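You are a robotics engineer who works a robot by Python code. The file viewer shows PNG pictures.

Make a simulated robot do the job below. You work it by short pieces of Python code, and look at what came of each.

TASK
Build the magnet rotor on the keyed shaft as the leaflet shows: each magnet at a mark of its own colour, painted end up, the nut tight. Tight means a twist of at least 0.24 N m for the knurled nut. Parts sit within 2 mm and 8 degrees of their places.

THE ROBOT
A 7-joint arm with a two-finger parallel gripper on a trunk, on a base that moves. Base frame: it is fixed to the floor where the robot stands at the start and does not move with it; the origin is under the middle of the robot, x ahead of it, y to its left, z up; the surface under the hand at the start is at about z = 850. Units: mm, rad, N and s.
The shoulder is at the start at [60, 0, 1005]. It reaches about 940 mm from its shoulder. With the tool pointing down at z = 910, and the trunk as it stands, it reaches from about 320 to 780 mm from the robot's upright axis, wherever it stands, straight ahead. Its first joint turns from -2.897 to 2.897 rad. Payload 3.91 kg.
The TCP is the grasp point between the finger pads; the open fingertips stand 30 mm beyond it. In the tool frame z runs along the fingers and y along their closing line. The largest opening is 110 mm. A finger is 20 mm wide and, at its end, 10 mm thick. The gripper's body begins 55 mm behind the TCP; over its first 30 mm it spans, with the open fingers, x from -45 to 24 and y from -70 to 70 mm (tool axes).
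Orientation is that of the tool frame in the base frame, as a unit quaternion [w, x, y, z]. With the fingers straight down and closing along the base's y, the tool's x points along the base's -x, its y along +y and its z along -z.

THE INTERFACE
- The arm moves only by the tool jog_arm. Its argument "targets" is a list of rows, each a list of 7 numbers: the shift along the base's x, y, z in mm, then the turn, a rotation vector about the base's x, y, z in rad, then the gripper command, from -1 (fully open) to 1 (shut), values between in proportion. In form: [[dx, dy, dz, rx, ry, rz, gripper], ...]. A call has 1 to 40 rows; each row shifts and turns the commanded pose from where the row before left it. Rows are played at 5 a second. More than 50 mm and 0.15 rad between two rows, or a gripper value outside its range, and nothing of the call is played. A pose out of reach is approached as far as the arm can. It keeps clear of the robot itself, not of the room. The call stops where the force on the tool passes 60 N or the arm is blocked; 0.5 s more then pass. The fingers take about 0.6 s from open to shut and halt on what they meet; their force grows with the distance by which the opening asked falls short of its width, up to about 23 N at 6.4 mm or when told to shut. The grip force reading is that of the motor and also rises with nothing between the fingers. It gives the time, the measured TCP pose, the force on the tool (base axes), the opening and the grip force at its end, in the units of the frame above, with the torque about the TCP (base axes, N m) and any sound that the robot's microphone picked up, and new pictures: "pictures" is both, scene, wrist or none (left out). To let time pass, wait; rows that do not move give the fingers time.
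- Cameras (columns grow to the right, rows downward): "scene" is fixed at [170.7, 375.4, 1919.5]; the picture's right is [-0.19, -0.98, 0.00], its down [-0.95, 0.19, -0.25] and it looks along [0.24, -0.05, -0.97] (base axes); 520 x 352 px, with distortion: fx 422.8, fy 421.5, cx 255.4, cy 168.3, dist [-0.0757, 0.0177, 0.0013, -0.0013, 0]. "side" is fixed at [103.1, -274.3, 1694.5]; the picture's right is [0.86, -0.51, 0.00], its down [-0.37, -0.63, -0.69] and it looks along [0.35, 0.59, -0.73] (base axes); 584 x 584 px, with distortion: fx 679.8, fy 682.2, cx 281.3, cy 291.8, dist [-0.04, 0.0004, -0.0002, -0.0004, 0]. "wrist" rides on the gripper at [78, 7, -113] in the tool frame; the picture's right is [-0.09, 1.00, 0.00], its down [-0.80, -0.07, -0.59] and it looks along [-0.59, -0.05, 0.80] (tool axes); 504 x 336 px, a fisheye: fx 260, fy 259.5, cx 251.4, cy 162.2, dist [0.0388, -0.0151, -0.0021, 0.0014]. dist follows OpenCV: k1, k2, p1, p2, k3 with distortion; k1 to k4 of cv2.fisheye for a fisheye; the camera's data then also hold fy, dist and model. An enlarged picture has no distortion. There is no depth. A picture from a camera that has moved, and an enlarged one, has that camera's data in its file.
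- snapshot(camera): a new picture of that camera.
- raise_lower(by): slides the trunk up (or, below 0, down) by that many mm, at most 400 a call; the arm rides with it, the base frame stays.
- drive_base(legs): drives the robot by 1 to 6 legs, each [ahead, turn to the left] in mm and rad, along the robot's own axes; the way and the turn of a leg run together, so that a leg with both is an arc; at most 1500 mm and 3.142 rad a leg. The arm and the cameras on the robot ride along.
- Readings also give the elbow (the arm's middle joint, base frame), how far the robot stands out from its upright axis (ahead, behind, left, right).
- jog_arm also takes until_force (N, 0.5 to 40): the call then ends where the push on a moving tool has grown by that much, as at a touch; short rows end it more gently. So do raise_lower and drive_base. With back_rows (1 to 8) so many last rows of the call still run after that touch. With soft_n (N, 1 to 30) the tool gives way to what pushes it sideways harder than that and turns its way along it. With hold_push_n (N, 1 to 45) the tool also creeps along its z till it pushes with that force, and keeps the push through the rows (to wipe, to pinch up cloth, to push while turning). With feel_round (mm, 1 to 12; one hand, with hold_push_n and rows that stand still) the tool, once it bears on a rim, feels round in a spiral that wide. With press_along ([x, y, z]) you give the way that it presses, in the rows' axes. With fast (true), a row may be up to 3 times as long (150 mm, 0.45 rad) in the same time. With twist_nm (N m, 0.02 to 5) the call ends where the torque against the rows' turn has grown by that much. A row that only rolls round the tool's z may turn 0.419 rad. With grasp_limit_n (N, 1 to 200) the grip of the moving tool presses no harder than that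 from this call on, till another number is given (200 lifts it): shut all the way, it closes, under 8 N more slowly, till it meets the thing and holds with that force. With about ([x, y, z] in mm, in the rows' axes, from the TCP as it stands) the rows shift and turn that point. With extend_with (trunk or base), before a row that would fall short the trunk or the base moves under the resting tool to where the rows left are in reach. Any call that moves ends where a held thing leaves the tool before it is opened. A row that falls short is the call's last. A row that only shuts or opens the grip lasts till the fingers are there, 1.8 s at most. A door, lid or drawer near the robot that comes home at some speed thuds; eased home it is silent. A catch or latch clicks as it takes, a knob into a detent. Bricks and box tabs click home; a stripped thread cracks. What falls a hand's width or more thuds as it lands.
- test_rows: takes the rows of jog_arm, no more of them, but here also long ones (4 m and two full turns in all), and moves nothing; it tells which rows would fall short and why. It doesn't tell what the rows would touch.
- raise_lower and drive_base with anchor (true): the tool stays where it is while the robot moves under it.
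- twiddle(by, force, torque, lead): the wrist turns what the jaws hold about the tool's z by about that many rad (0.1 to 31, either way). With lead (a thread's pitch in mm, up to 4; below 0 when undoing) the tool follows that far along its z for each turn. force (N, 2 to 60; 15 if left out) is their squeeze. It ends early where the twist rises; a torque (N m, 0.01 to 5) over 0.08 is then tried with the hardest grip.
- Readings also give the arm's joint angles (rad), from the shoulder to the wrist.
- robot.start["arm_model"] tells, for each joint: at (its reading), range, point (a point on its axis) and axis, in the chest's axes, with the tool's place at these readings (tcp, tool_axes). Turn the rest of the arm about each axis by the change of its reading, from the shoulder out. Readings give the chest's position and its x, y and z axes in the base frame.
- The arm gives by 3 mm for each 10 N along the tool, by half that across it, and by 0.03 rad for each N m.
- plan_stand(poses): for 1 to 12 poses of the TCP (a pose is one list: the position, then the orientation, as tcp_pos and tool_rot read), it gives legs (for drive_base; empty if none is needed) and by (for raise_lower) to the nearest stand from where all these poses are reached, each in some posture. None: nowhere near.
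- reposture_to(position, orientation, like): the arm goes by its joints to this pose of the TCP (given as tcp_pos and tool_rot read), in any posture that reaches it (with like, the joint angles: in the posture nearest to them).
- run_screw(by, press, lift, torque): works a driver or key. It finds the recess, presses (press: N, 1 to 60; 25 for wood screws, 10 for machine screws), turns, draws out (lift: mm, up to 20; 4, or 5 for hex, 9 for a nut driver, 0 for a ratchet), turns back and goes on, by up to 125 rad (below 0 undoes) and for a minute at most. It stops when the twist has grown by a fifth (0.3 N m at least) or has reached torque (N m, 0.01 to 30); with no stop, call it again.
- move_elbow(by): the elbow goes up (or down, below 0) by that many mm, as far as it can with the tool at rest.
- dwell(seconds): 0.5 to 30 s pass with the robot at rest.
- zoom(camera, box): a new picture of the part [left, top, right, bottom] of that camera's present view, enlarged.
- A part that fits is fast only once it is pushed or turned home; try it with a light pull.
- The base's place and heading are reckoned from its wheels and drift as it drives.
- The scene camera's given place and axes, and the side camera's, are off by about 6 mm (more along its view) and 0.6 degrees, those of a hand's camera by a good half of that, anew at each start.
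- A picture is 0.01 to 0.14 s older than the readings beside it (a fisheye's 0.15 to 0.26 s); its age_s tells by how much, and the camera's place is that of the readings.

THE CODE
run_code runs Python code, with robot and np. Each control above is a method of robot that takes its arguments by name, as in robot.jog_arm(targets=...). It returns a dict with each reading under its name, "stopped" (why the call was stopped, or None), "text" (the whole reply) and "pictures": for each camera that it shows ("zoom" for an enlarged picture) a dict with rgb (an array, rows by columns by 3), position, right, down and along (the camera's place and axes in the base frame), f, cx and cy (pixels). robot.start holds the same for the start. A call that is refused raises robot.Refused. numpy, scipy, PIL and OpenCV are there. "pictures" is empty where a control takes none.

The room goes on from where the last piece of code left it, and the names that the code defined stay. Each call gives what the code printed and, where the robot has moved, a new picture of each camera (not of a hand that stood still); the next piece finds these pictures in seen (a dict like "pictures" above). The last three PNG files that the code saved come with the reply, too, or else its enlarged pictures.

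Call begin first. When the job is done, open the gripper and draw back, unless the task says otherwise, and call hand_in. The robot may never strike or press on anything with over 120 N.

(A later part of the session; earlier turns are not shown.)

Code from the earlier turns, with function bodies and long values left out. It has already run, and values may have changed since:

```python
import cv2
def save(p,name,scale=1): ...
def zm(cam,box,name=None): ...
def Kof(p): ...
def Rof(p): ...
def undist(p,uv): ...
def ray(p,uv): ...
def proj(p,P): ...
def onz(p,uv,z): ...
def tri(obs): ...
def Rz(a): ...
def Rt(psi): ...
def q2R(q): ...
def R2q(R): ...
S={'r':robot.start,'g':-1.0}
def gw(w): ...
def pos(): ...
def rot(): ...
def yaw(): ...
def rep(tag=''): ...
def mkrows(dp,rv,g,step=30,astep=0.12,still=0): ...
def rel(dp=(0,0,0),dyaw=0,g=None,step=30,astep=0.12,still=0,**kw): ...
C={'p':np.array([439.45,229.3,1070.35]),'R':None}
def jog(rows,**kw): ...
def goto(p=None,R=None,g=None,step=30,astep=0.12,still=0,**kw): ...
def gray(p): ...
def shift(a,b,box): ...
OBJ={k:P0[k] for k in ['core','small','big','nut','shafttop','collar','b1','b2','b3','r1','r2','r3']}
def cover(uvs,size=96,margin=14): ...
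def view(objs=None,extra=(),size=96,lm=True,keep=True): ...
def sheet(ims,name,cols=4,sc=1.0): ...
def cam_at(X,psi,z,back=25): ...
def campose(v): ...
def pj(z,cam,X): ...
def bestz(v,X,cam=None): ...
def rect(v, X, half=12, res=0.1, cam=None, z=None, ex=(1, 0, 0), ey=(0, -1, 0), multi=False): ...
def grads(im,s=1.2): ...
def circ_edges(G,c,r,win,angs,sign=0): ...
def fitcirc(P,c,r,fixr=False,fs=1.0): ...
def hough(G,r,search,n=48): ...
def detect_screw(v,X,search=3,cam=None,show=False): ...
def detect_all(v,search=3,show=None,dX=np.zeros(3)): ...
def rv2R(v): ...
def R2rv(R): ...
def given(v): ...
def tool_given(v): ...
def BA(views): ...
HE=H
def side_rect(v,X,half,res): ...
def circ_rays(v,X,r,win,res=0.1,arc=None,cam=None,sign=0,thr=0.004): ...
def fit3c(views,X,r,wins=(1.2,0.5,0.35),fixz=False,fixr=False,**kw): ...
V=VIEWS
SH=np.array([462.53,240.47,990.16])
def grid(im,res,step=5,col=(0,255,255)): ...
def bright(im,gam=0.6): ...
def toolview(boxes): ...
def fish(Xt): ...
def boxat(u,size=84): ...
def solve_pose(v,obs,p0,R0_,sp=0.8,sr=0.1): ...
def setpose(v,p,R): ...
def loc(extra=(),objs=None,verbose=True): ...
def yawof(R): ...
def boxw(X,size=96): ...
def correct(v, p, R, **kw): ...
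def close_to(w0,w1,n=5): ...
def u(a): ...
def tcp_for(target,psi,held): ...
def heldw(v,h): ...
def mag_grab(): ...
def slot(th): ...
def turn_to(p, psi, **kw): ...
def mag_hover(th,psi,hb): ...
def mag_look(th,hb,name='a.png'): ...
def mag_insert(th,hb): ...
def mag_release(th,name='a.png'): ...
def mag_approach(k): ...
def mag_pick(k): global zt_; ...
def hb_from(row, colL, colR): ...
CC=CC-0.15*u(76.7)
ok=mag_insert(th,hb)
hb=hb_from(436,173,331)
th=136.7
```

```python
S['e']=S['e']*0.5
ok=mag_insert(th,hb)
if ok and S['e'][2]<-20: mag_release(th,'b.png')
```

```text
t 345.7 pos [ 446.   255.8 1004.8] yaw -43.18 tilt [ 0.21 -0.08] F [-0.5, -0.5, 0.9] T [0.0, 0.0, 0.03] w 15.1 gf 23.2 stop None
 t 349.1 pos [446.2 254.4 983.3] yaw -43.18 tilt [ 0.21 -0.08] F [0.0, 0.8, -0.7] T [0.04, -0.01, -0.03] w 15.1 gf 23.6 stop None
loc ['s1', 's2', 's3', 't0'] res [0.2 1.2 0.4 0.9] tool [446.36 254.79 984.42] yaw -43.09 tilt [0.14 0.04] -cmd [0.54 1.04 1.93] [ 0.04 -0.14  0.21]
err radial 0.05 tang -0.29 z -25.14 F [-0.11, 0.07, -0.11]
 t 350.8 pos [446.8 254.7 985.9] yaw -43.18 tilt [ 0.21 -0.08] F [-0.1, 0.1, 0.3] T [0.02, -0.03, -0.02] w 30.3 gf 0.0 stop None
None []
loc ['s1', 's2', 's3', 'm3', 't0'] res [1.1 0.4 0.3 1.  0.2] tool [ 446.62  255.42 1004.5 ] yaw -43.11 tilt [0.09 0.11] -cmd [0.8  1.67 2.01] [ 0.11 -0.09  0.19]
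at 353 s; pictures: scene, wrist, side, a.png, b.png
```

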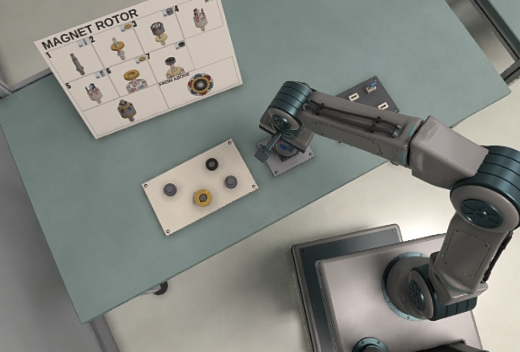

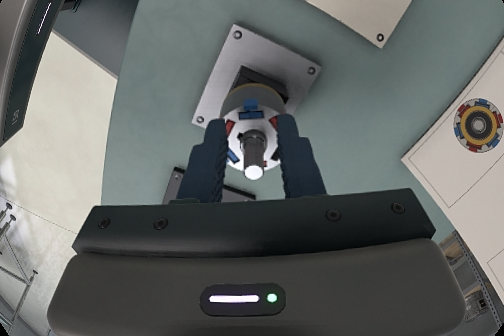

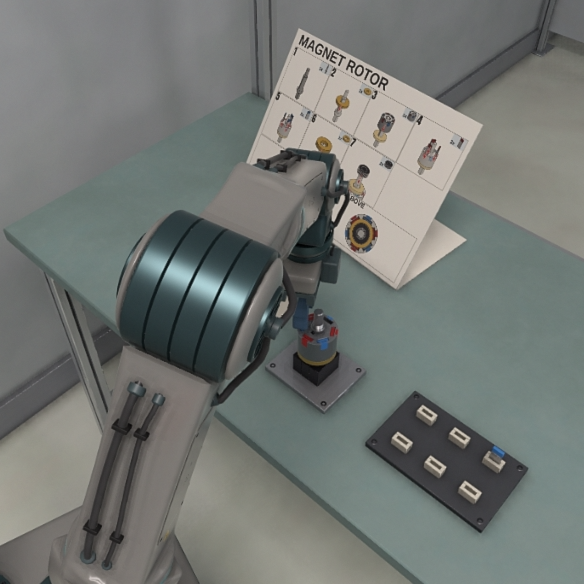

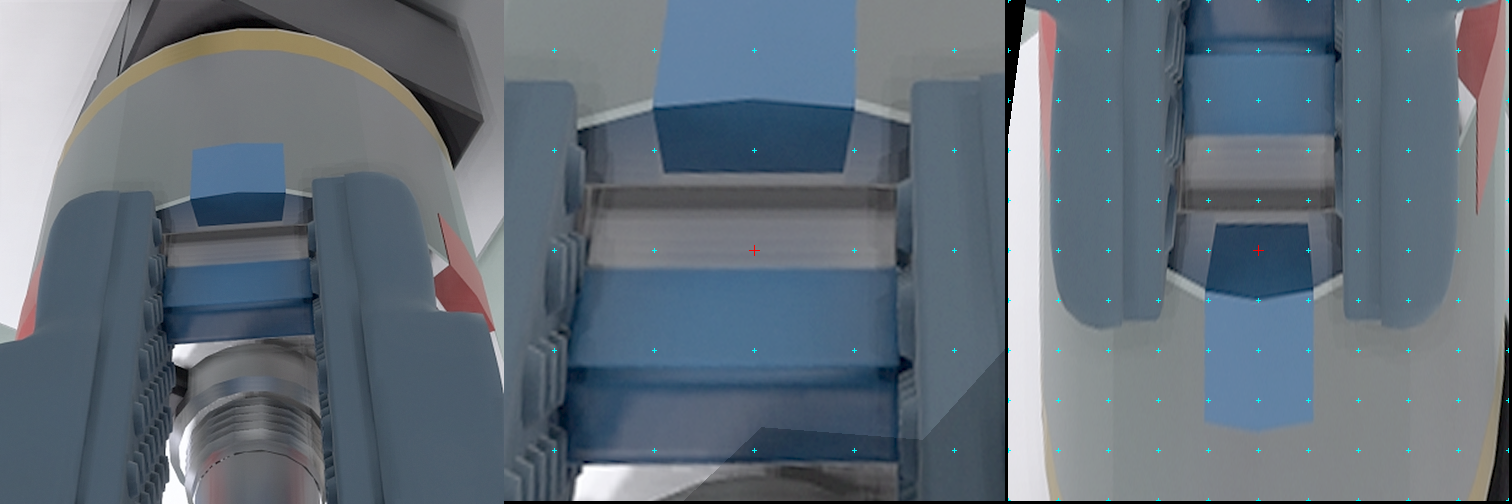

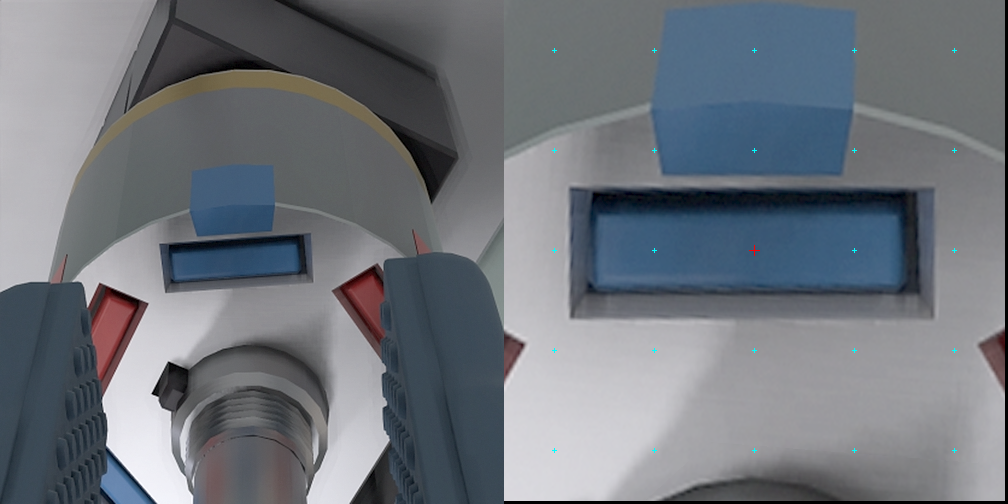

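```python
tv=mag_pick('b3')
```

```text
loc ['m0'] res [0.] tool [583.83 -20.28 942.46] yaw 16.75 tilt [-0.03 -0.09] -cmd [0.84 0.87 2.46] [-0.09  0.03  0.05]
 t 361.3 pos [582.9 -21.7 918.3] yaw 16.80 tilt [ 0.02 -0.11] F [-0.9, -0.7, -0.7] T [0.0, -0.02, -0.01] w 30.3 gf 0.1 stop None
loc ['m0'] res [0.] tool [583.45 -21.78 918.84] yaw 16.73 tilt [-0.03 -0.04] -cmd [1.31 0.24 3.5 ] [-0.04  0.03  0.03]
magnet in tool [ 0.25  0.75 19.54]
 t 364.5 pos [583.  -22.2 918.3] yaw 16.80 tilt [-0.02  0.11] F [0.2, 0.6, 0.3] T [-0.01, -0.01, 0.02] w 15.2 gf 22.9 stop None
 t 366.4 pos [582.3 -21.2 938.1] yaw 16.80 tilt [-0.02  0.11] F [-0.4, 0.5, -0.1] T [0.03, 0.01, 0.0] w 15.2 gf 22.9 stop None
 t 367.6 pos [583.4 -21.5 963.1] yaw 16.80 tilt [-0.02  0.11] F [0.4, -0.1, -0.2] T [0.01, 0.02, -0.01] w 15.2 gf 23.1 stop None
at 368 s; pictures: scene, wrist, side, a.png
```

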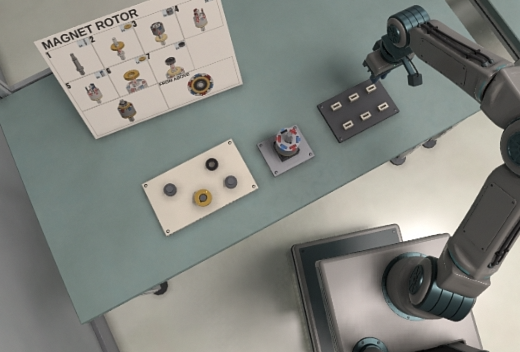

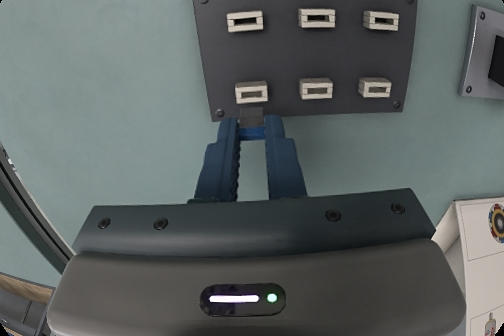

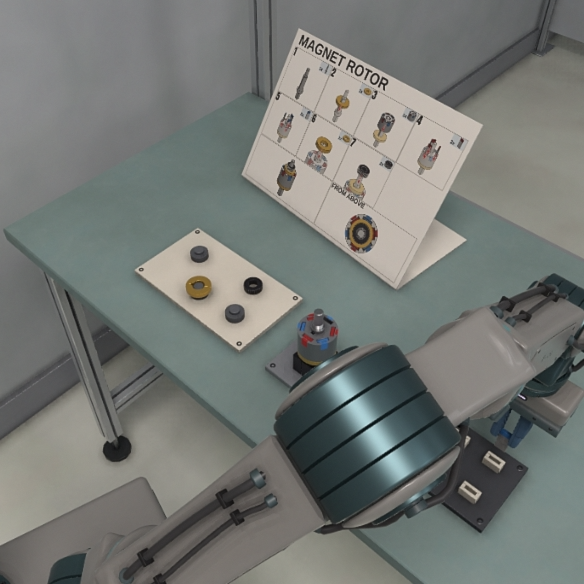

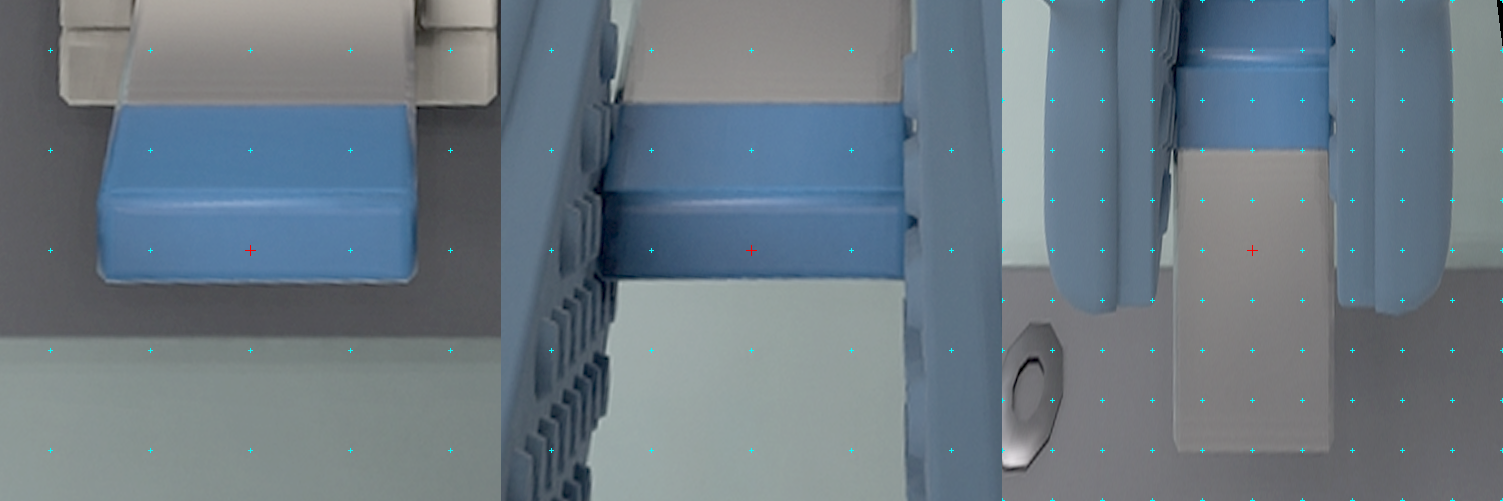

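```python
C['p']=C['p']+[0.8,0.8,2.0]
hb=hb_from(451,172,332); print(hb)
th=16.7
v=mag_hover(th,196.7,hb); print(S['r']['joint angles'])
if np.linalg.norm(S['e'][:2])>0.6:
    e=S['e']*0.6; rel([-e[0],-e[1],0],still=2); v=mag_look(th,hb)
```

```text
[ 0.73  0.25 58.44]
 t 376.4 pos [ 482.5  247.9 1028. ] yaw -163.56 tilt [0.11 0.02] F [-0.3, -0.3, -0.3] T [0.03, -0.04, 0.0] w 15.2 gf 22.5 stop None
loc ['s0', 's1', 's2', 's3', 'm0', 'm3', 't0', 't1'] res [1.  0.6 0.8 0.3 0.7 0.4 0.4 0.5] tool [ 482.8   247.95 1029.21] yaw -163.50 tilt [ 0.21 -0.07] -cmd [0.51 1.29 0.66] [-0.07 -0.21 -0.2 ]
err [ 0.72  1.22 18.17]
 t 379.7 pos [ 481.5  245.9 1013.2] yaw -163.56 tilt [0.11 0.02] F [-0.2, -0.2, -0.5] T [-0.02, 0.0, 0.0] w 15.2 gf 23.1 stop None
loc ['s0', 's1', 's2', 's3', 'm0', 'm3', 't0', 't1'] res [0.4 1.  1.5 1.2 0.9 0.4 0.2 0.7] tool [ 481.78  246.93 1012.79] yaw -163.49 tilt [ 0.19 -0.1 ] -cmd [ 0.2   1.49 -0.08] [-0.1  -0.19 -0.19]
err radial -0.26 tang -0.25 z 1.75 F [0.1, -0.07, -0.16]
[0.379, 0.784, 1.41, 1.728, -0.798, 1.346, -2.238]
at 380 s; pictures: scene, wrist, side, a.png
```

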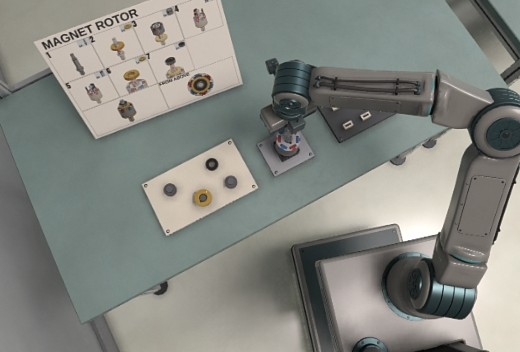

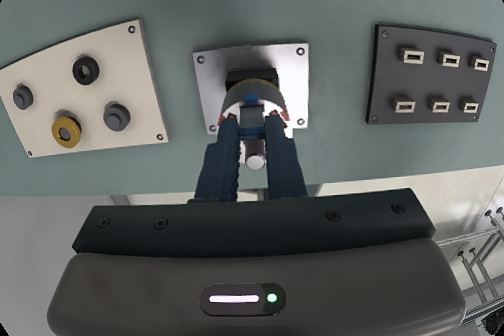

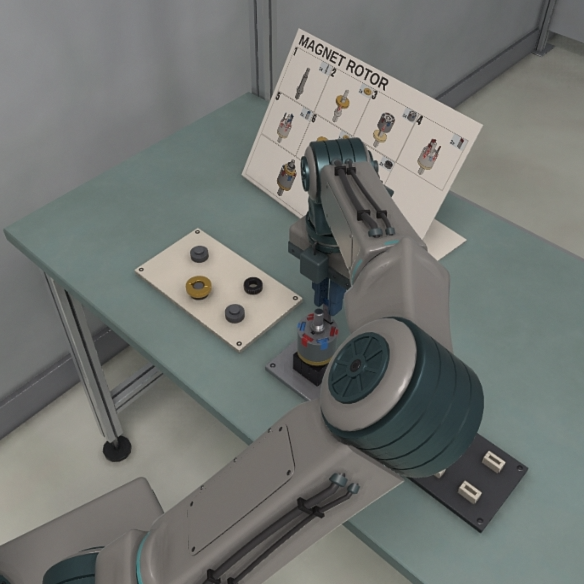

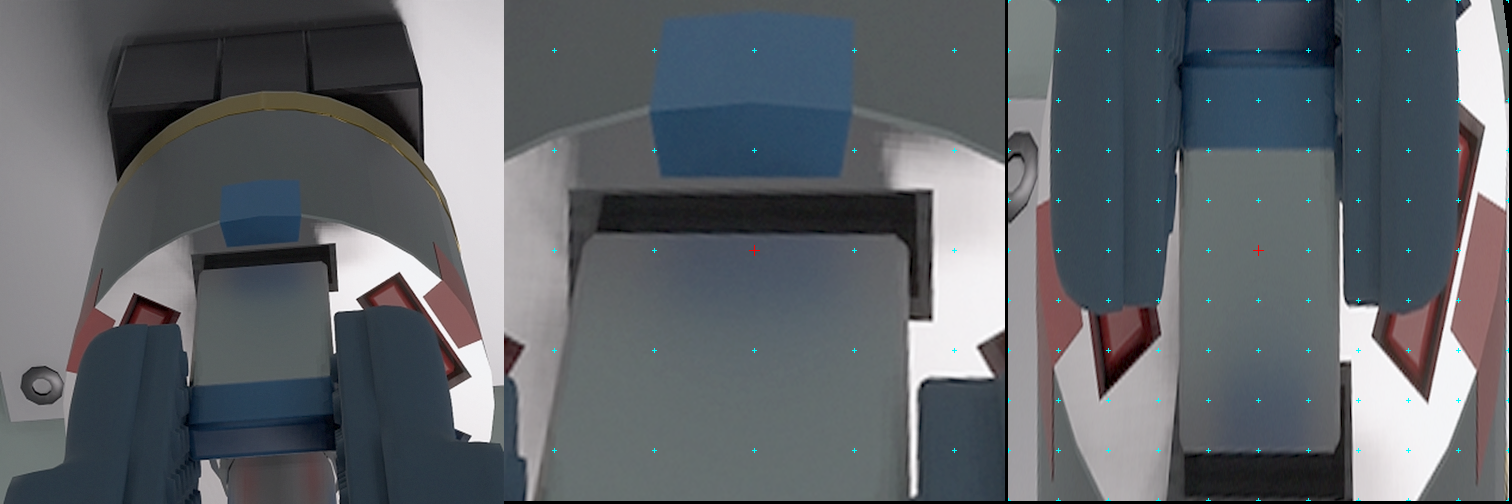

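```python
S['e']=S['e']*0.0
ok=mag_insert(th,hb)
if ok and S['e'][2]<-20: mag_release(th,'b.png')
```

```text
t 383.3 pos [ 481.5  245.8 1005. ] yaw -163.56 tilt [0.11 0.02] F [0.4, -0.2, 0.3] T [0.02, 0.01, 0.0] w 15.2 gf 23.4 stop None
 t 386.9 pos [481.9 245.4 983.7] yaw -163.56 tilt [0.11 0.02] F [-0.1, 0.2, 0.4] T [-0.01, -0.01, 0.0] w 15.2 gf 22.7 stop None
loc ['s0', 's1', 's2', 'm0', 'm3', 't0', 't1'] res [0.2 0.6 0.7 1.1 0.9 0.2 0.4] tool [482.16 246.35 983.66] yaw -163.49 tilt [ 0.21 -0.08] -cmd [ 0.59  0.91 -0.42] [-0.08 -0.21 -0.19]
err radial -0.03 tang 0.40 z -27.38 F [0.01, -0.05, -0.13]
 t 388.4 pos [482.2 245.8 983.4] yaw -163.56 tilt [0.11 0.02] F [-0.4, -0.5, 0.7] T [0.02, 0.03, 0.0] w 29.9 gf 0.1 stop None
None []
loc ['s0', 's1', 's2', 'm0', 'm3', 't0', 't1'] res [0.6 1.1 0.4 1.  0.7 0.3 0.7] tool [ 481.53  246.46 1002.98] yaw -163.48 tilt [ 0.21 -0.12] -cmd [-0.05  1.02 -1.11] [-0.12 -0.21 -0.18]
at 390 s; pictures: scene, wrist, side, a.png, b.png
```

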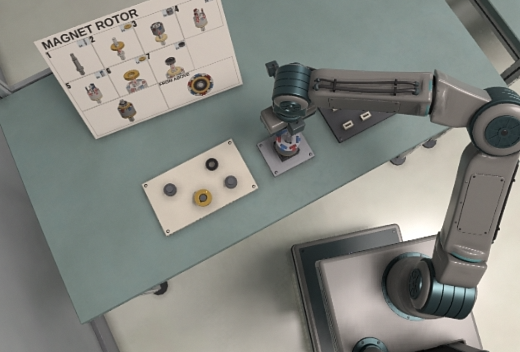

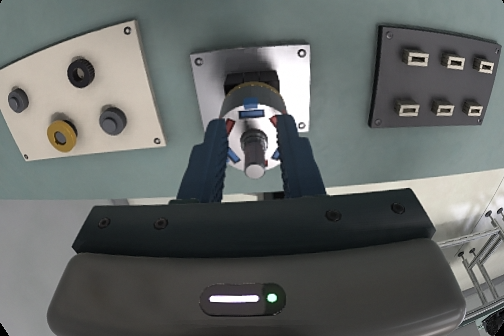

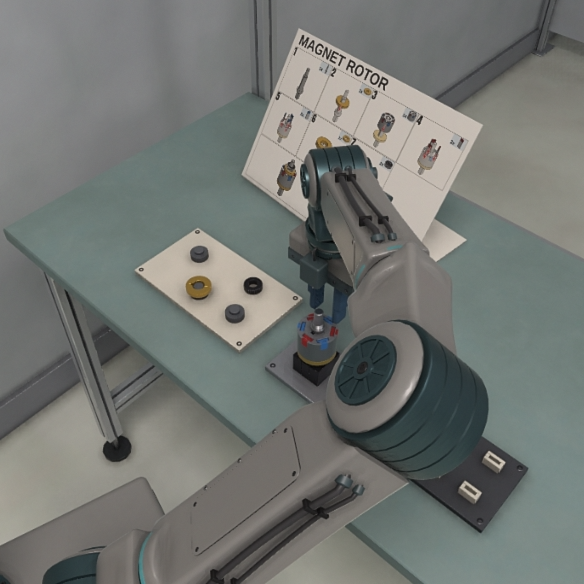

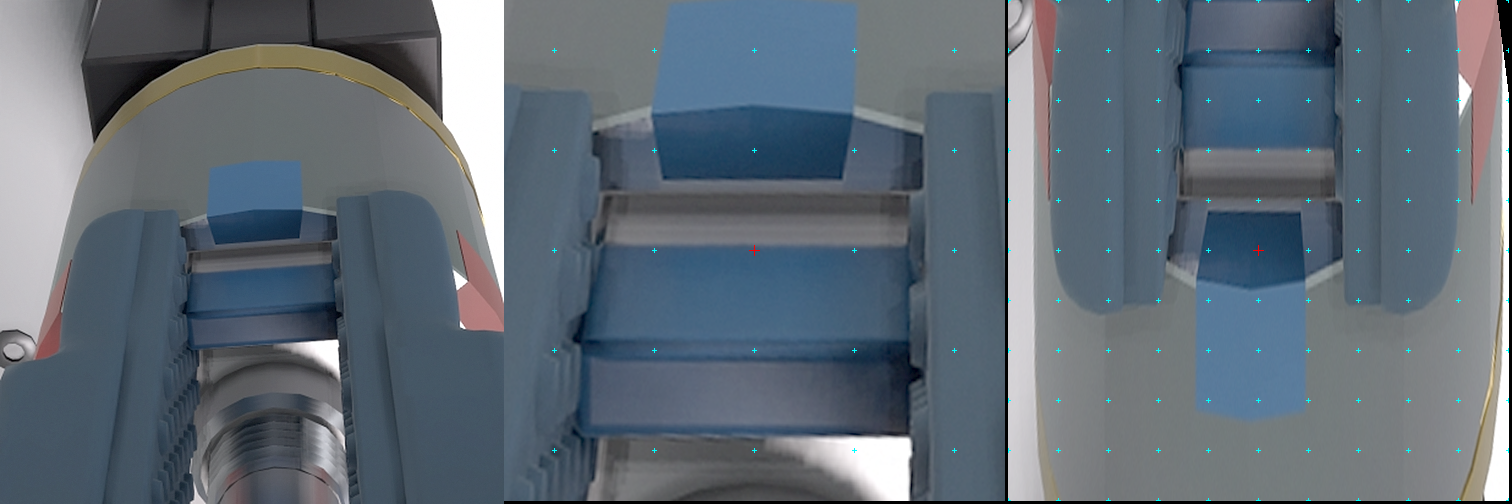

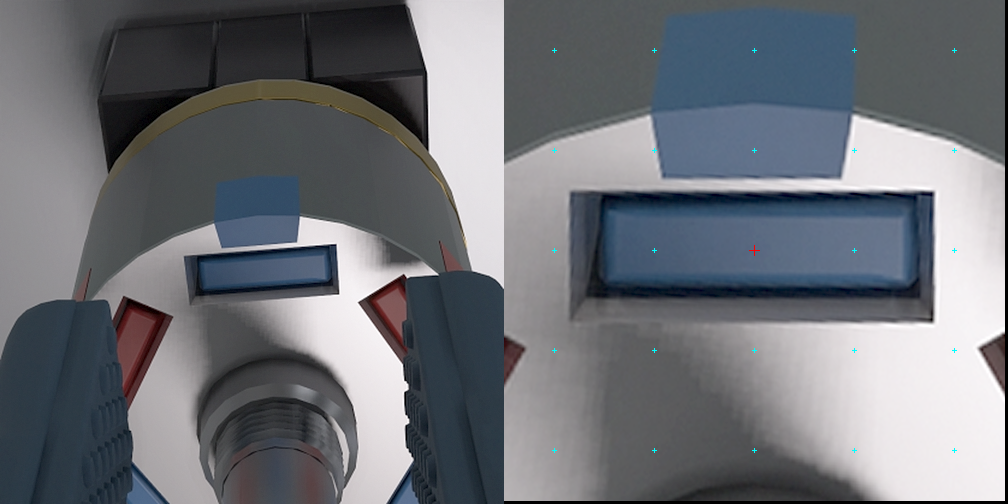

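```python
goto([C['p'][0],C['p'][1],1060],step=15)
turn_to([SH[0]+40*u(16.7)[0],SH[1]+40*u(16.7)[1],1060],16.7,g=gw(90),still=1)
v=loc([boxw(CC,84)]); save(v['zs'][-1],'b.png')
X=OBJ['small']
turn_to([X[0],X[1],1060],-43.3,g=gw(58)); goto([X[0],X[1],935],step=25,still=2); rep()
v=loc([boxw(X,100)]); print(fit3c([v],X,21.47,(1,0.5,0.35),arc=(1,-0.1),fixz=True))
e=v['tool'][0]-X; rel([-e[0],-e[1],0])
r=rel([0,0,903.2-v['tool'][0][2]],step=3,until_force=4,still=2); rep()
v=loc([boxw(X,110)]); f_=fit3c([v],X,21.47,(1,0.5,0.35),arc=(-1,0.2),fixz=True); print(f_, v['tool'][1].T@(f_[0]-v['tool'][0]))
save(grid(bright(rect({'zs':v['zs'][-1:],'cam':HE},[0,0,v['tool'][0][2]-880.3],25,0.1,ex=(0,1,0),ey=(-1,0,0),multi=True),.8),0.1),'a.png')
```

```text
loc ['s0', 's2', 'm1', 't0'] res [0.2 0.7 0.1 0.6] tool [ 501.16  252.81 1059.45] yaw 16.56 tilt [-0.07  0.1 ] -cmd [ 0.32  0.85 -0.55] [ 0.1   0.07 -0.14]
 t 402.6 pos [375.8 471.2 933.7] yaw -43.33 tilt [-0.15 -0.06] F [-0.2, -0.2, -0.2] T [0.0, -0.01, 0.03] w 58.5 gf 0.0 stop None
loc ['t2'] res [0.1] tool [377.27 471.76 934.32] yaw -43.31 tilt [-0.05  0.02] -cmd [-0.47  0.91 -0.68] [ 0.02  0.05 -0.01]
(array([377.92, 471.13, 880.3 ]), 21.4, 1.0, 63)
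 t 406.3 pos [378.5 470.  904.4] yaw -43.33 tilt [-0.15 -0.06] F [0.0, 0.3, -0.8] T [0.0, 0.0, -0.02] w 58.5 gf 0.0 stop None
loc ['t2'] res [0.1] tool [378.85 470.07 904.62] yaw -43.32 tilt [-0.05  0.01] -cmd [0.65 0.13 0.74] [ 0.01  0.05 -0.02]
(array([378.18, 470.86, 880.3 ]), 21.57, 0.84, 51) [ 1.02  0.12 24.32]
at 407 s; pictures: scene, wrist, side, b.png, a.png
```

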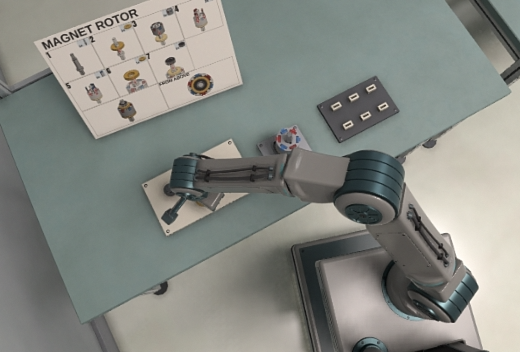

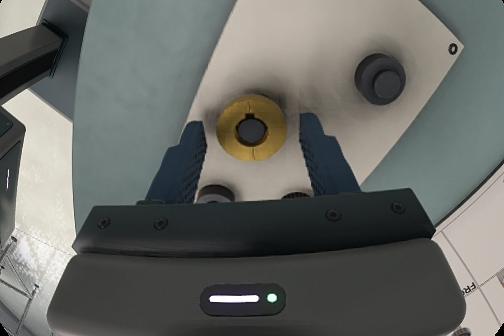

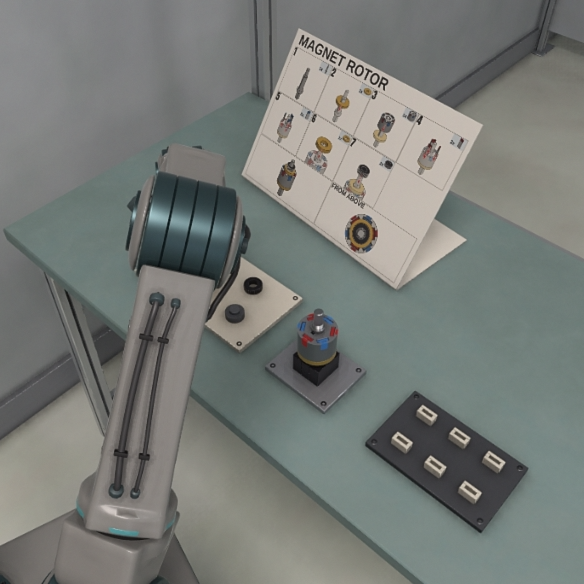

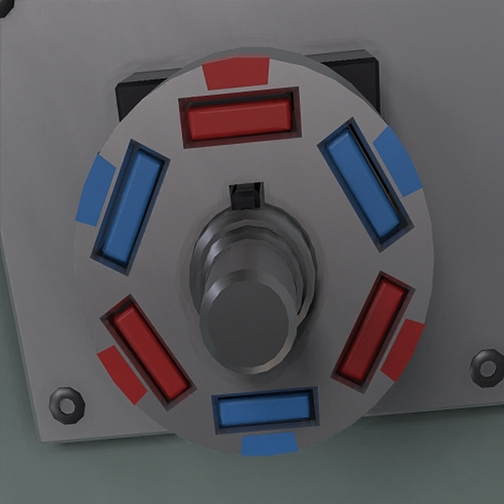

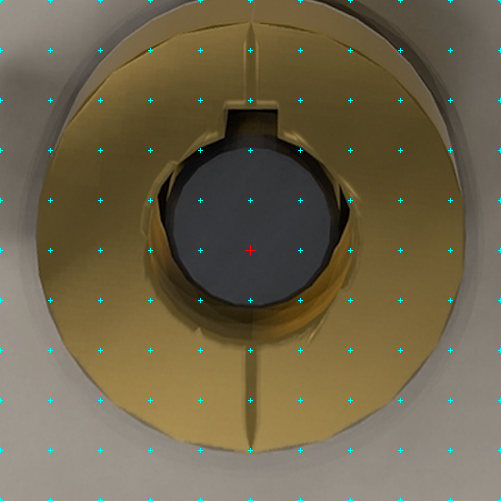

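```python
d=0.7*u(136.7); rel([d[0],d[1],-1.3],step=0.7,still=2)
v=loc([boxw(X,110)]); zt_=v['tool'][0][2]-880.3; print(zt_)
jog([[0]*6+[gw(47)]]); jog([[0]*6+[gw(42)]]); jog([[0]*6+[1]]*3); rep()
rel([0,0,12],step=3); rep()
rel([0,0,30],step=10,still=3); rep()
tv=toolview([boxat(fish([0,0,24]),100)])
print(fit3c([tv],[0,0,zt_],21.5,(1.5,0.8,0.4),arc=(-1,0.2),fixr=True),fit3c([tv],[0,0,zt_],21.5,(1.5,0.8,0.4),arc=(-1,0.2),fixz=True))
sheet([tv['zs'][0],grid(bright(rect(tv,[0,0,zt_],25,0.1,ex=(0,1,0),ey=(-1,0,0),multi=True),.8),0.1),grid(bright(rect(tv,[0,0,zt_+8],25,0.1,ex=(0,1,0),ey=(-1,0,0),multi=True),.8),0.1)],'a.png')
```

```text
loc ['t2'] res [0.] tool [377.75 470.34 903.48] yaw -43.30 tilt [-0.09  0.02] -cmd [ 0.06 -0.08  0.9 ] [0.02 0.09 0.  ]
23.177959983249025
 t 410.6 pos [377.6 469.9 903.2] yaw -43.33 tilt [-0.15 -0.06] F [0.1, -0.9, -0.1] T [0.01, 0.02, 0.02] w 41.2 gf 23.1 stop None
 t 411.8 pos [378.7 470.3 915. ] yaw -43.33 tilt [-0.19 -0.17] F [0.5, -0.2, -0.2] T [0.01, 0.02, 0.0] w 41.2 gf 23.4 stop None
 t 413.1 pos [378.2 470.  944.9] yaw -43.33 tilt [-0.19 -0.17] F [0.1, -0.3, -1.5] T [-0.03, 0.02, 0.01] w 41.2 gf 23.0 stop None
(array([ 0.46,  0.21, 22.05]), 21.5, 0.77, 48) (array([ 0.05,  0.23, 23.18]), 21.43, 0.78, 45)
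at 413 s; pictures: scene, wrist, side, a.png
```

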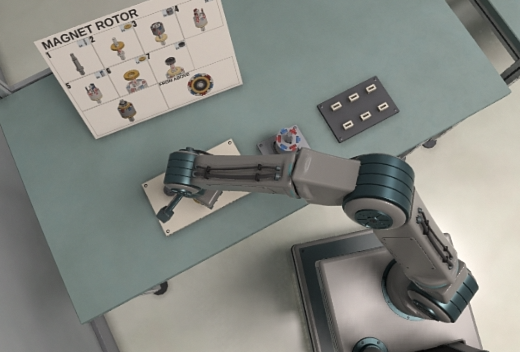

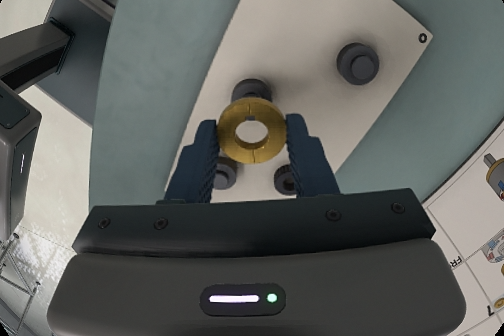

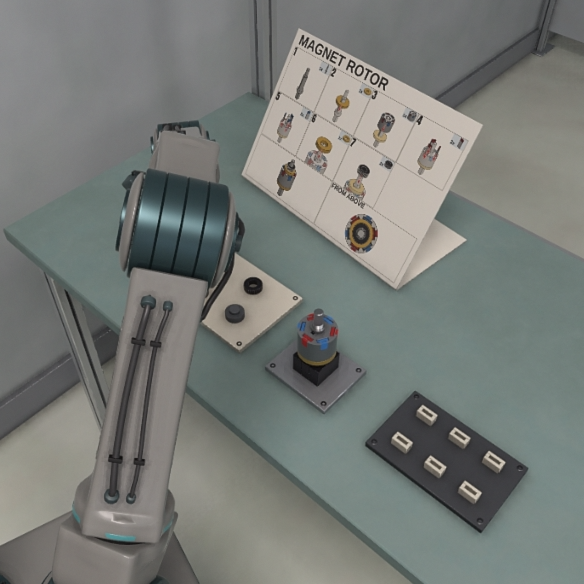

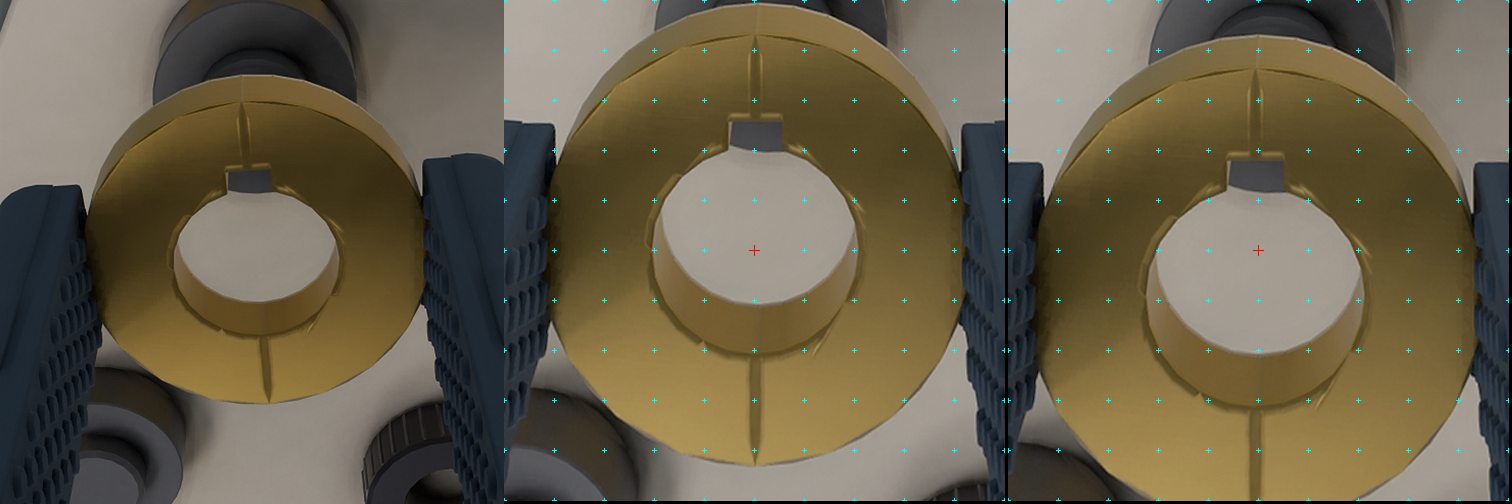

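```python
held=np.array([0.05,0.2,23.1])
goto([C['p'][0],C['p'][1],1050],step=20)
tg=tcp_for([SH[0],SH[1],990.2+8+10],16.7,held)
turn_to([tg[0],tg[1],1050],16.7); goto(tg,step=8,still=2); rep()
v=loc([boxw(SH,100)]); e=heldw(v,held)-SH; print(e)
assert np.linalg.norm(e[:2])<3
rel([-e[0],-e[1],0])
r=rel([0,0,971.5-heldw(v,held)[2]],step=3,until_force=3,still=2); rep()
v=loc([boxw(SH-[0,0,20],100)]); e=heldw(v,held)-SH; print('disc err',e,heldw(v,held)[2]-8)
save(v['zs'][-1],'a.png')
```

```text
t 418.1 pos [ 464.2  240.2 1032.8] yaw 16.33 tilt [-0.11 -0.02] F [-0.3, -0.2, -1.3] T [-0.05, -0.01, 0.02] w 41.2 gf 23.1 stop None
loc ['s0', 's1', 's2', 's3', 'm1', 'm2', 'm3', 't0', 't1'] res [1.8 0.8 0.4 0.3 1.  2.3 4.  0.4 1.3] tool [ 462.57  239.8  1032.11] yaw 16.44 tilt [-0.22  0.06] -cmd [-0.07 -0.5   0.81] [ 0.06  0.22 -0.26]
[-0.16 -0.47 18.85]
 t 422.1 pos [463.8 239.1 994.1] yaw 16.33 tilt [-0.11 -0.02] F [-0.4, -0.9, -1.0] T [-0.01, 0.04, 0.0] w 41.2 gf 22.9 stop None
loc ['s1', 's3', 't0', 't1'] res [0.5 1.  0.5 0.9] tool [463.08 240.19 994.22] yaw 16.42 tilt [-0.14  0.03] -cmd [ 0.29 -0.58  0.43] [ 0.03  0.14 -0.28]
disc err [  0.39  -0.09 -19.04] 963.1221023207211
at 423 s; pictures: scene, wrist, side, a.png
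```

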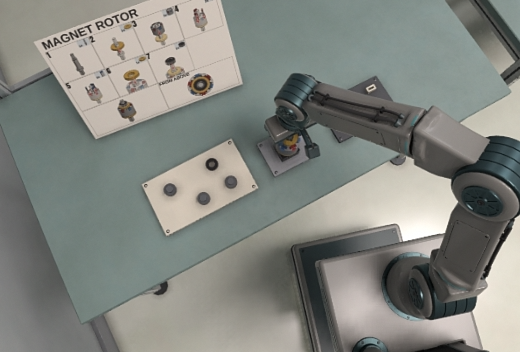

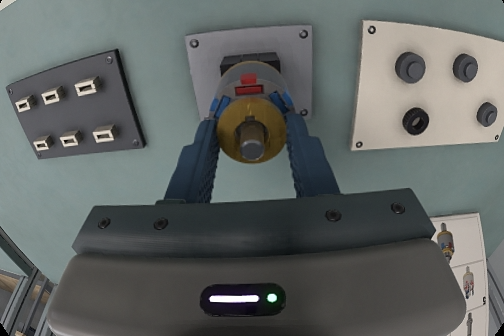

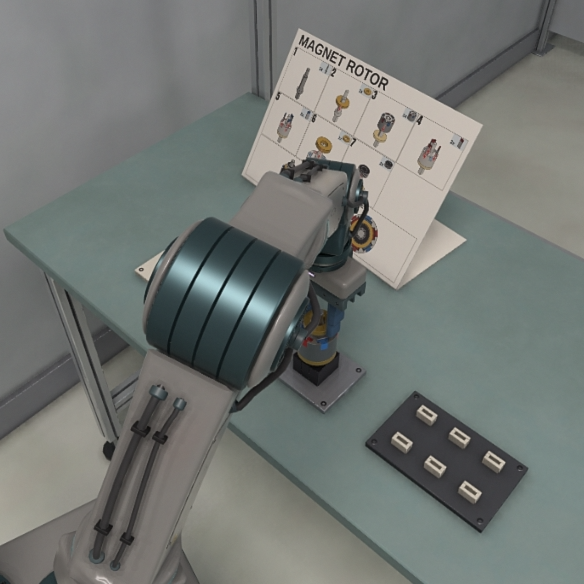

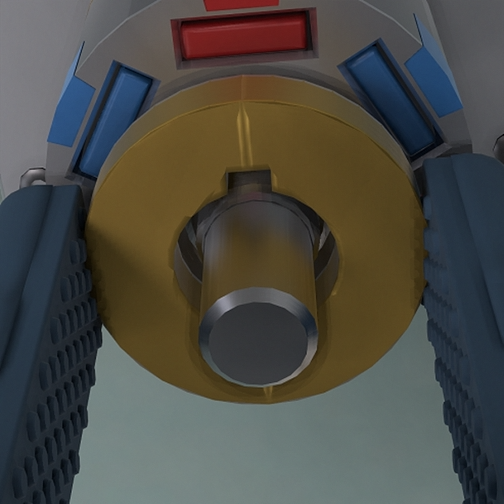

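```python
rel([-0.25,0,0],dyaw=0.2,still=1)
r=rel([0,0,-12.5],step=0.7,until_force=4,still=2); rep()
v=loc([boxw(SH-[0,0,30],100)]); e=heldw(v,held)-SH; print('disc err',e,heldw(v,held)[2]-8)
save(v['zs'][-1],'a.png')
```

```text
STOP stopped in row 19: the force on the tool changed by as much as was asked; the commanded pose now lies on the row's line, as far along as the tool got
 t 427.4 pos [462.8 240.4 983.4] yaw 16.91 tilt [-0.11 -0.02] F [-0.8, 0.1, -0.6] T [-0.02, -0.05, 0.0] w 41.2 gf 22.8 stop stopped in row 19: the force on the tool changed by as much as was asked; the commanded pose now lies on the row's line, as far along as the tool got
loc ['s1', 's3', 't0', 't1'] res [0.2 0.5 0.6 1.2] tool [462.71 240.59 983.64] yaw 16.91 tilt [-0.16  0.01] -cmd [-0.09  0.19  0.24] [0.02 0.04 0.  ]
disc err [  0.02   0.3  -29.62] 952.5405235471036
at 428 s; pictures: scene, wrist, side, a.png
```

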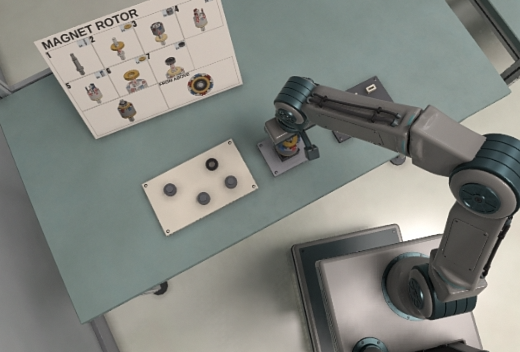

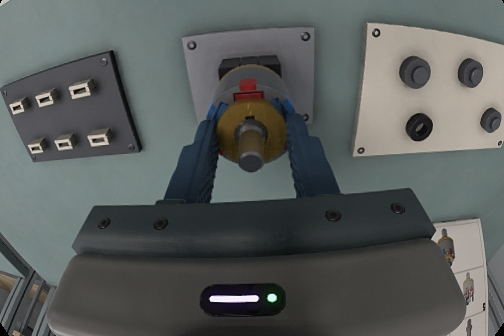

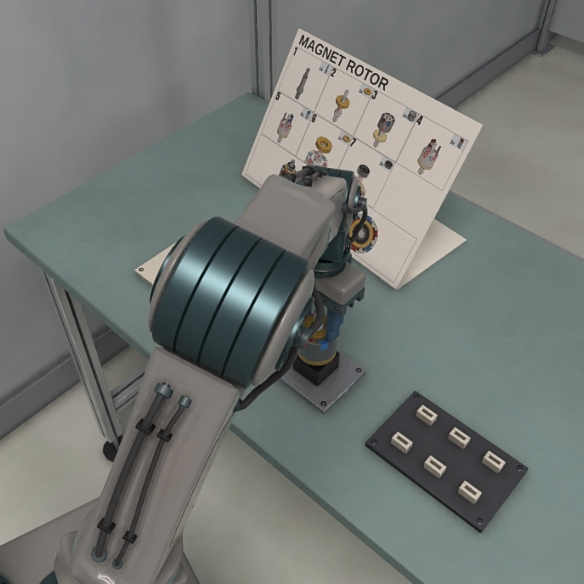

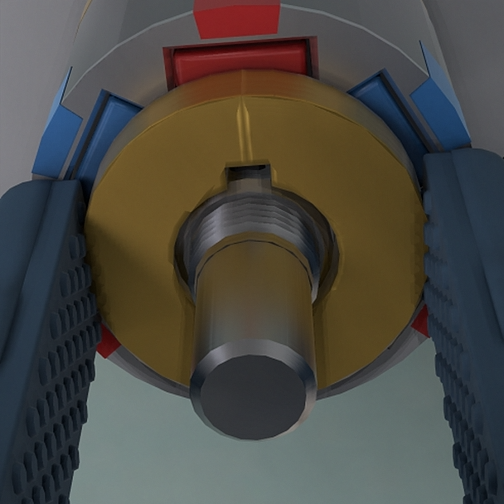

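```python
jog([[0]*6+[gw(42)],[0]*6+[gw(47)],[0]*6+[gw(58)]]); rep()
goto([C['p'][0],C['p'][1],1050],step=12)
X=OBJ['nut']
goto([X[0],X[1],1050],16.7,g=gw(48)); goto([X[0],X[1],935],step=25,still=2); rep()
v=loc([boxw(X,90)]); print(fit3c([v],X,16,(1,0.5,0.35),arc=(1,-0.1),fixz=True))
save(bright(v['zs'][-1]['rgb']),'b.png')
im=grid(bright(side_rect(V[17],[SH[0],SH[1],962],12.5,0.025)),0.025,1)
z=zm('side',[295,300,345,350]); sheet([im,cv2.resize(bright(z['rgb'],.8),(1001,1001),interpolation=cv2.INTER_CUBIC)],'a.png',2,0.75)
```

```text
t 429.1 pos [462.9 240.8 983.1] yaw 16.91 tilt [-0.11 -0.02] F [0.2, 0.2, 0.5] T [0.01, 0.02, 0.01] w 58.3 gf 0.0 stop None
 t 434.0 pos [460.9 435.1 933.9] yaw 16.91 tilt [-0.1  -0.13] F [-0.1, 0.3, 0.6] T [-0.02, 0.01, -0.01] w 48.2 gf 0.1 stop None
loc ['s2', 's3', 't0', 't2'] res [0.3 0.8 0.8 0.5] tool [461.82 435.57 935.2 ] yaw 16.88 tilt [-0.2   0.01] -cmd [0.72 0.72 0.2 ] [0.01 0.2  0.18]
(array([460.77, 434.86, 871.8 ]), 15.91, 0.95, 64)
at 435 s; pictures: scene, wrist, side, b.png, a.png
```

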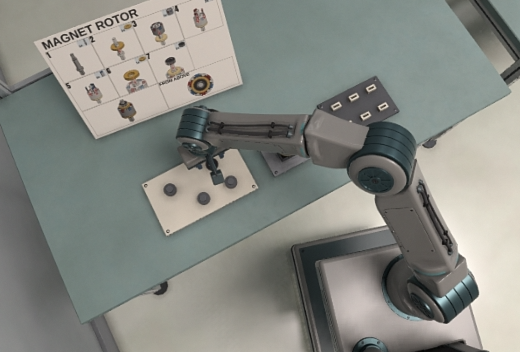

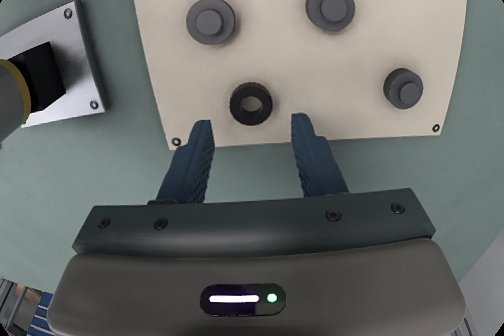

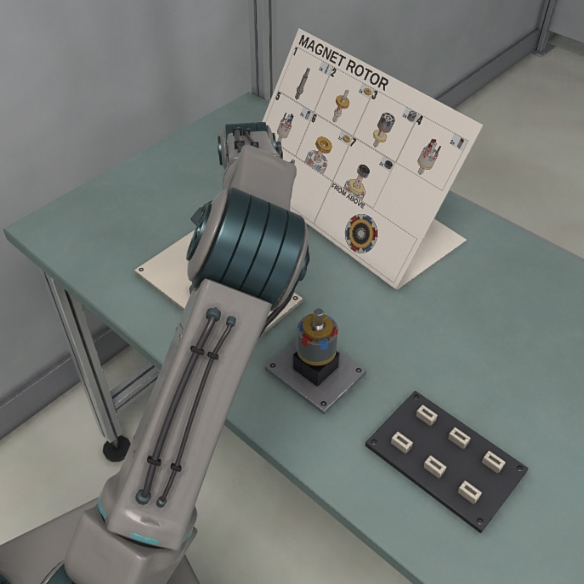

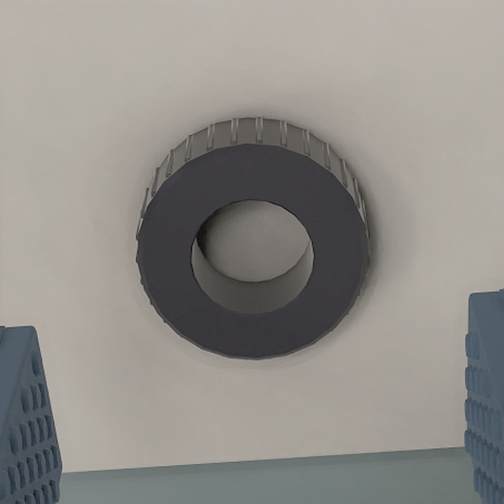

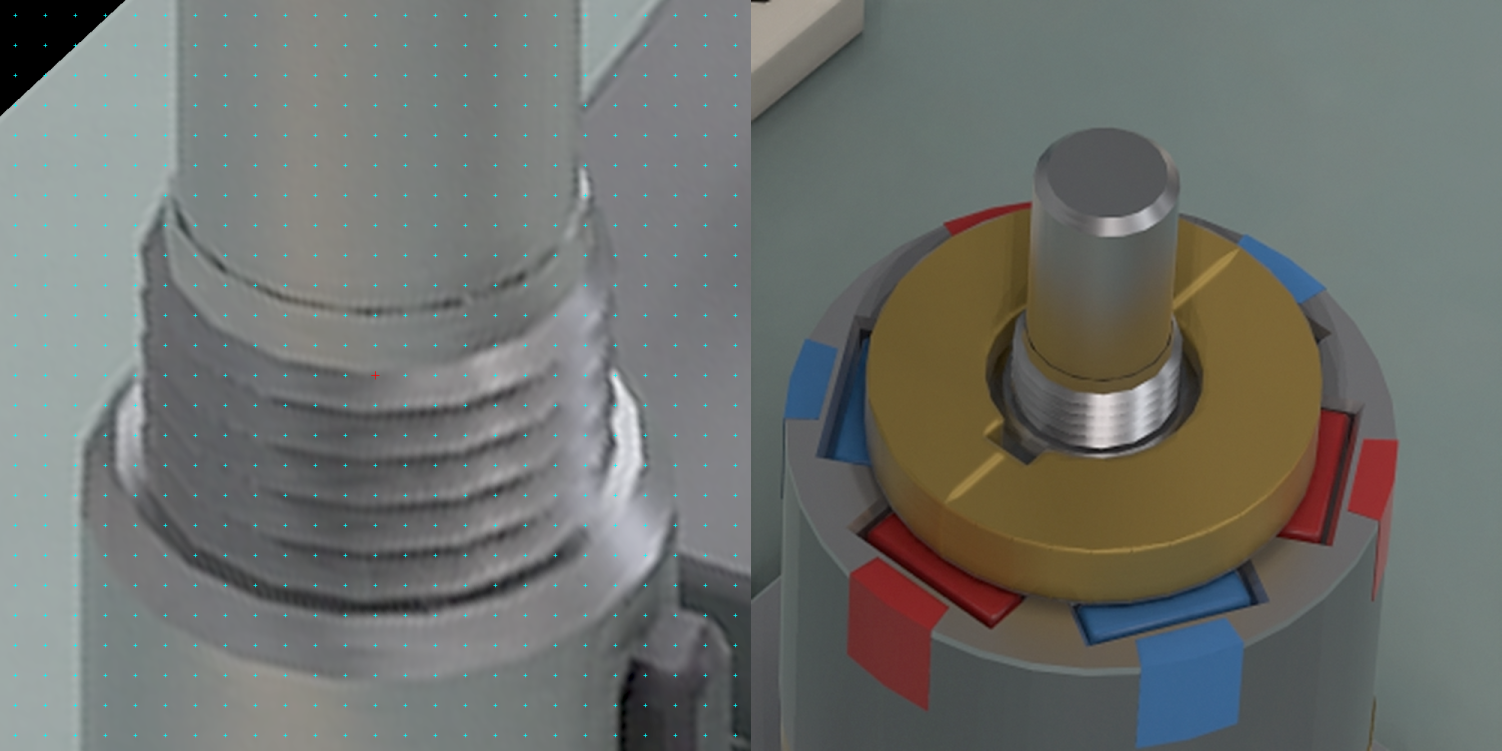

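```python
X=np.array([460.9,434.85,871.8]); e=v['tool'][0]-X; rel([-e[0],-e[1],0])
r=rel([0,0,892.9-v['tool'][0][2]],step=3,until_force=4,still=2); rep()
v=loc([boxw(X,90)]); f_=fit3c([v],X,16,(1,0.5,0.35),arc=(-1,0.2),fixz=True); m=v['tool'][1].T@(f_[0]-v['tool'][0]); print(f_, m)
if np.linalg.norm(m[:2])>0.5:
    e=(v['tool'][0]-f_[0])*0.65; rel([-e[0],-e[1],0],still=2)
    v=loc([boxw(X,90)]); f_=fit3c([v],X,16,(1,0.5,0.35),arc=(-1,0.2),fixz=True); m=v['tool'][1].T@(f_[0]-v['tool'][0]); print(f_, m)
save(bright(v['zs'][-1]['rgb']),'b.png')
```

```text
t 438.6 pos [460.3 434.  893.2] yaw 16.91 tilt [-0.1  -0.13] F [0.5, -0.2, 0.1] T [-0.02, -0.01, 0.01] w 48.2 gf 0.0 stop None
loc ['s2', 't2'] res [0.1 0. ] tool [460.75 434.92 892.47] yaw 16.84 tilt [-0.04 -0.03] -cmd [ 0.56  0.79 -0.23] [-0.03  0.04  0.14]
(array([462.03, 435.16, 871.8 ]), 16.95, 0.5, 28) [-1.31 -0.14 20.67]
loc ['s2', 't2'] res [0. 0.] tool [461.84 435.11 893.02] yaw 16.85 tilt [-0.07 -0.04] -cmd [0.83 0.82 0.32] [-0.04  0.07  0.15]
(array([460.48, 434.99, 871.8 ]), 15.79, 0.5, 20) [ 1.31  0.28 21.22]
at 441 s; pictures: scene, wrist, side, b.png
```

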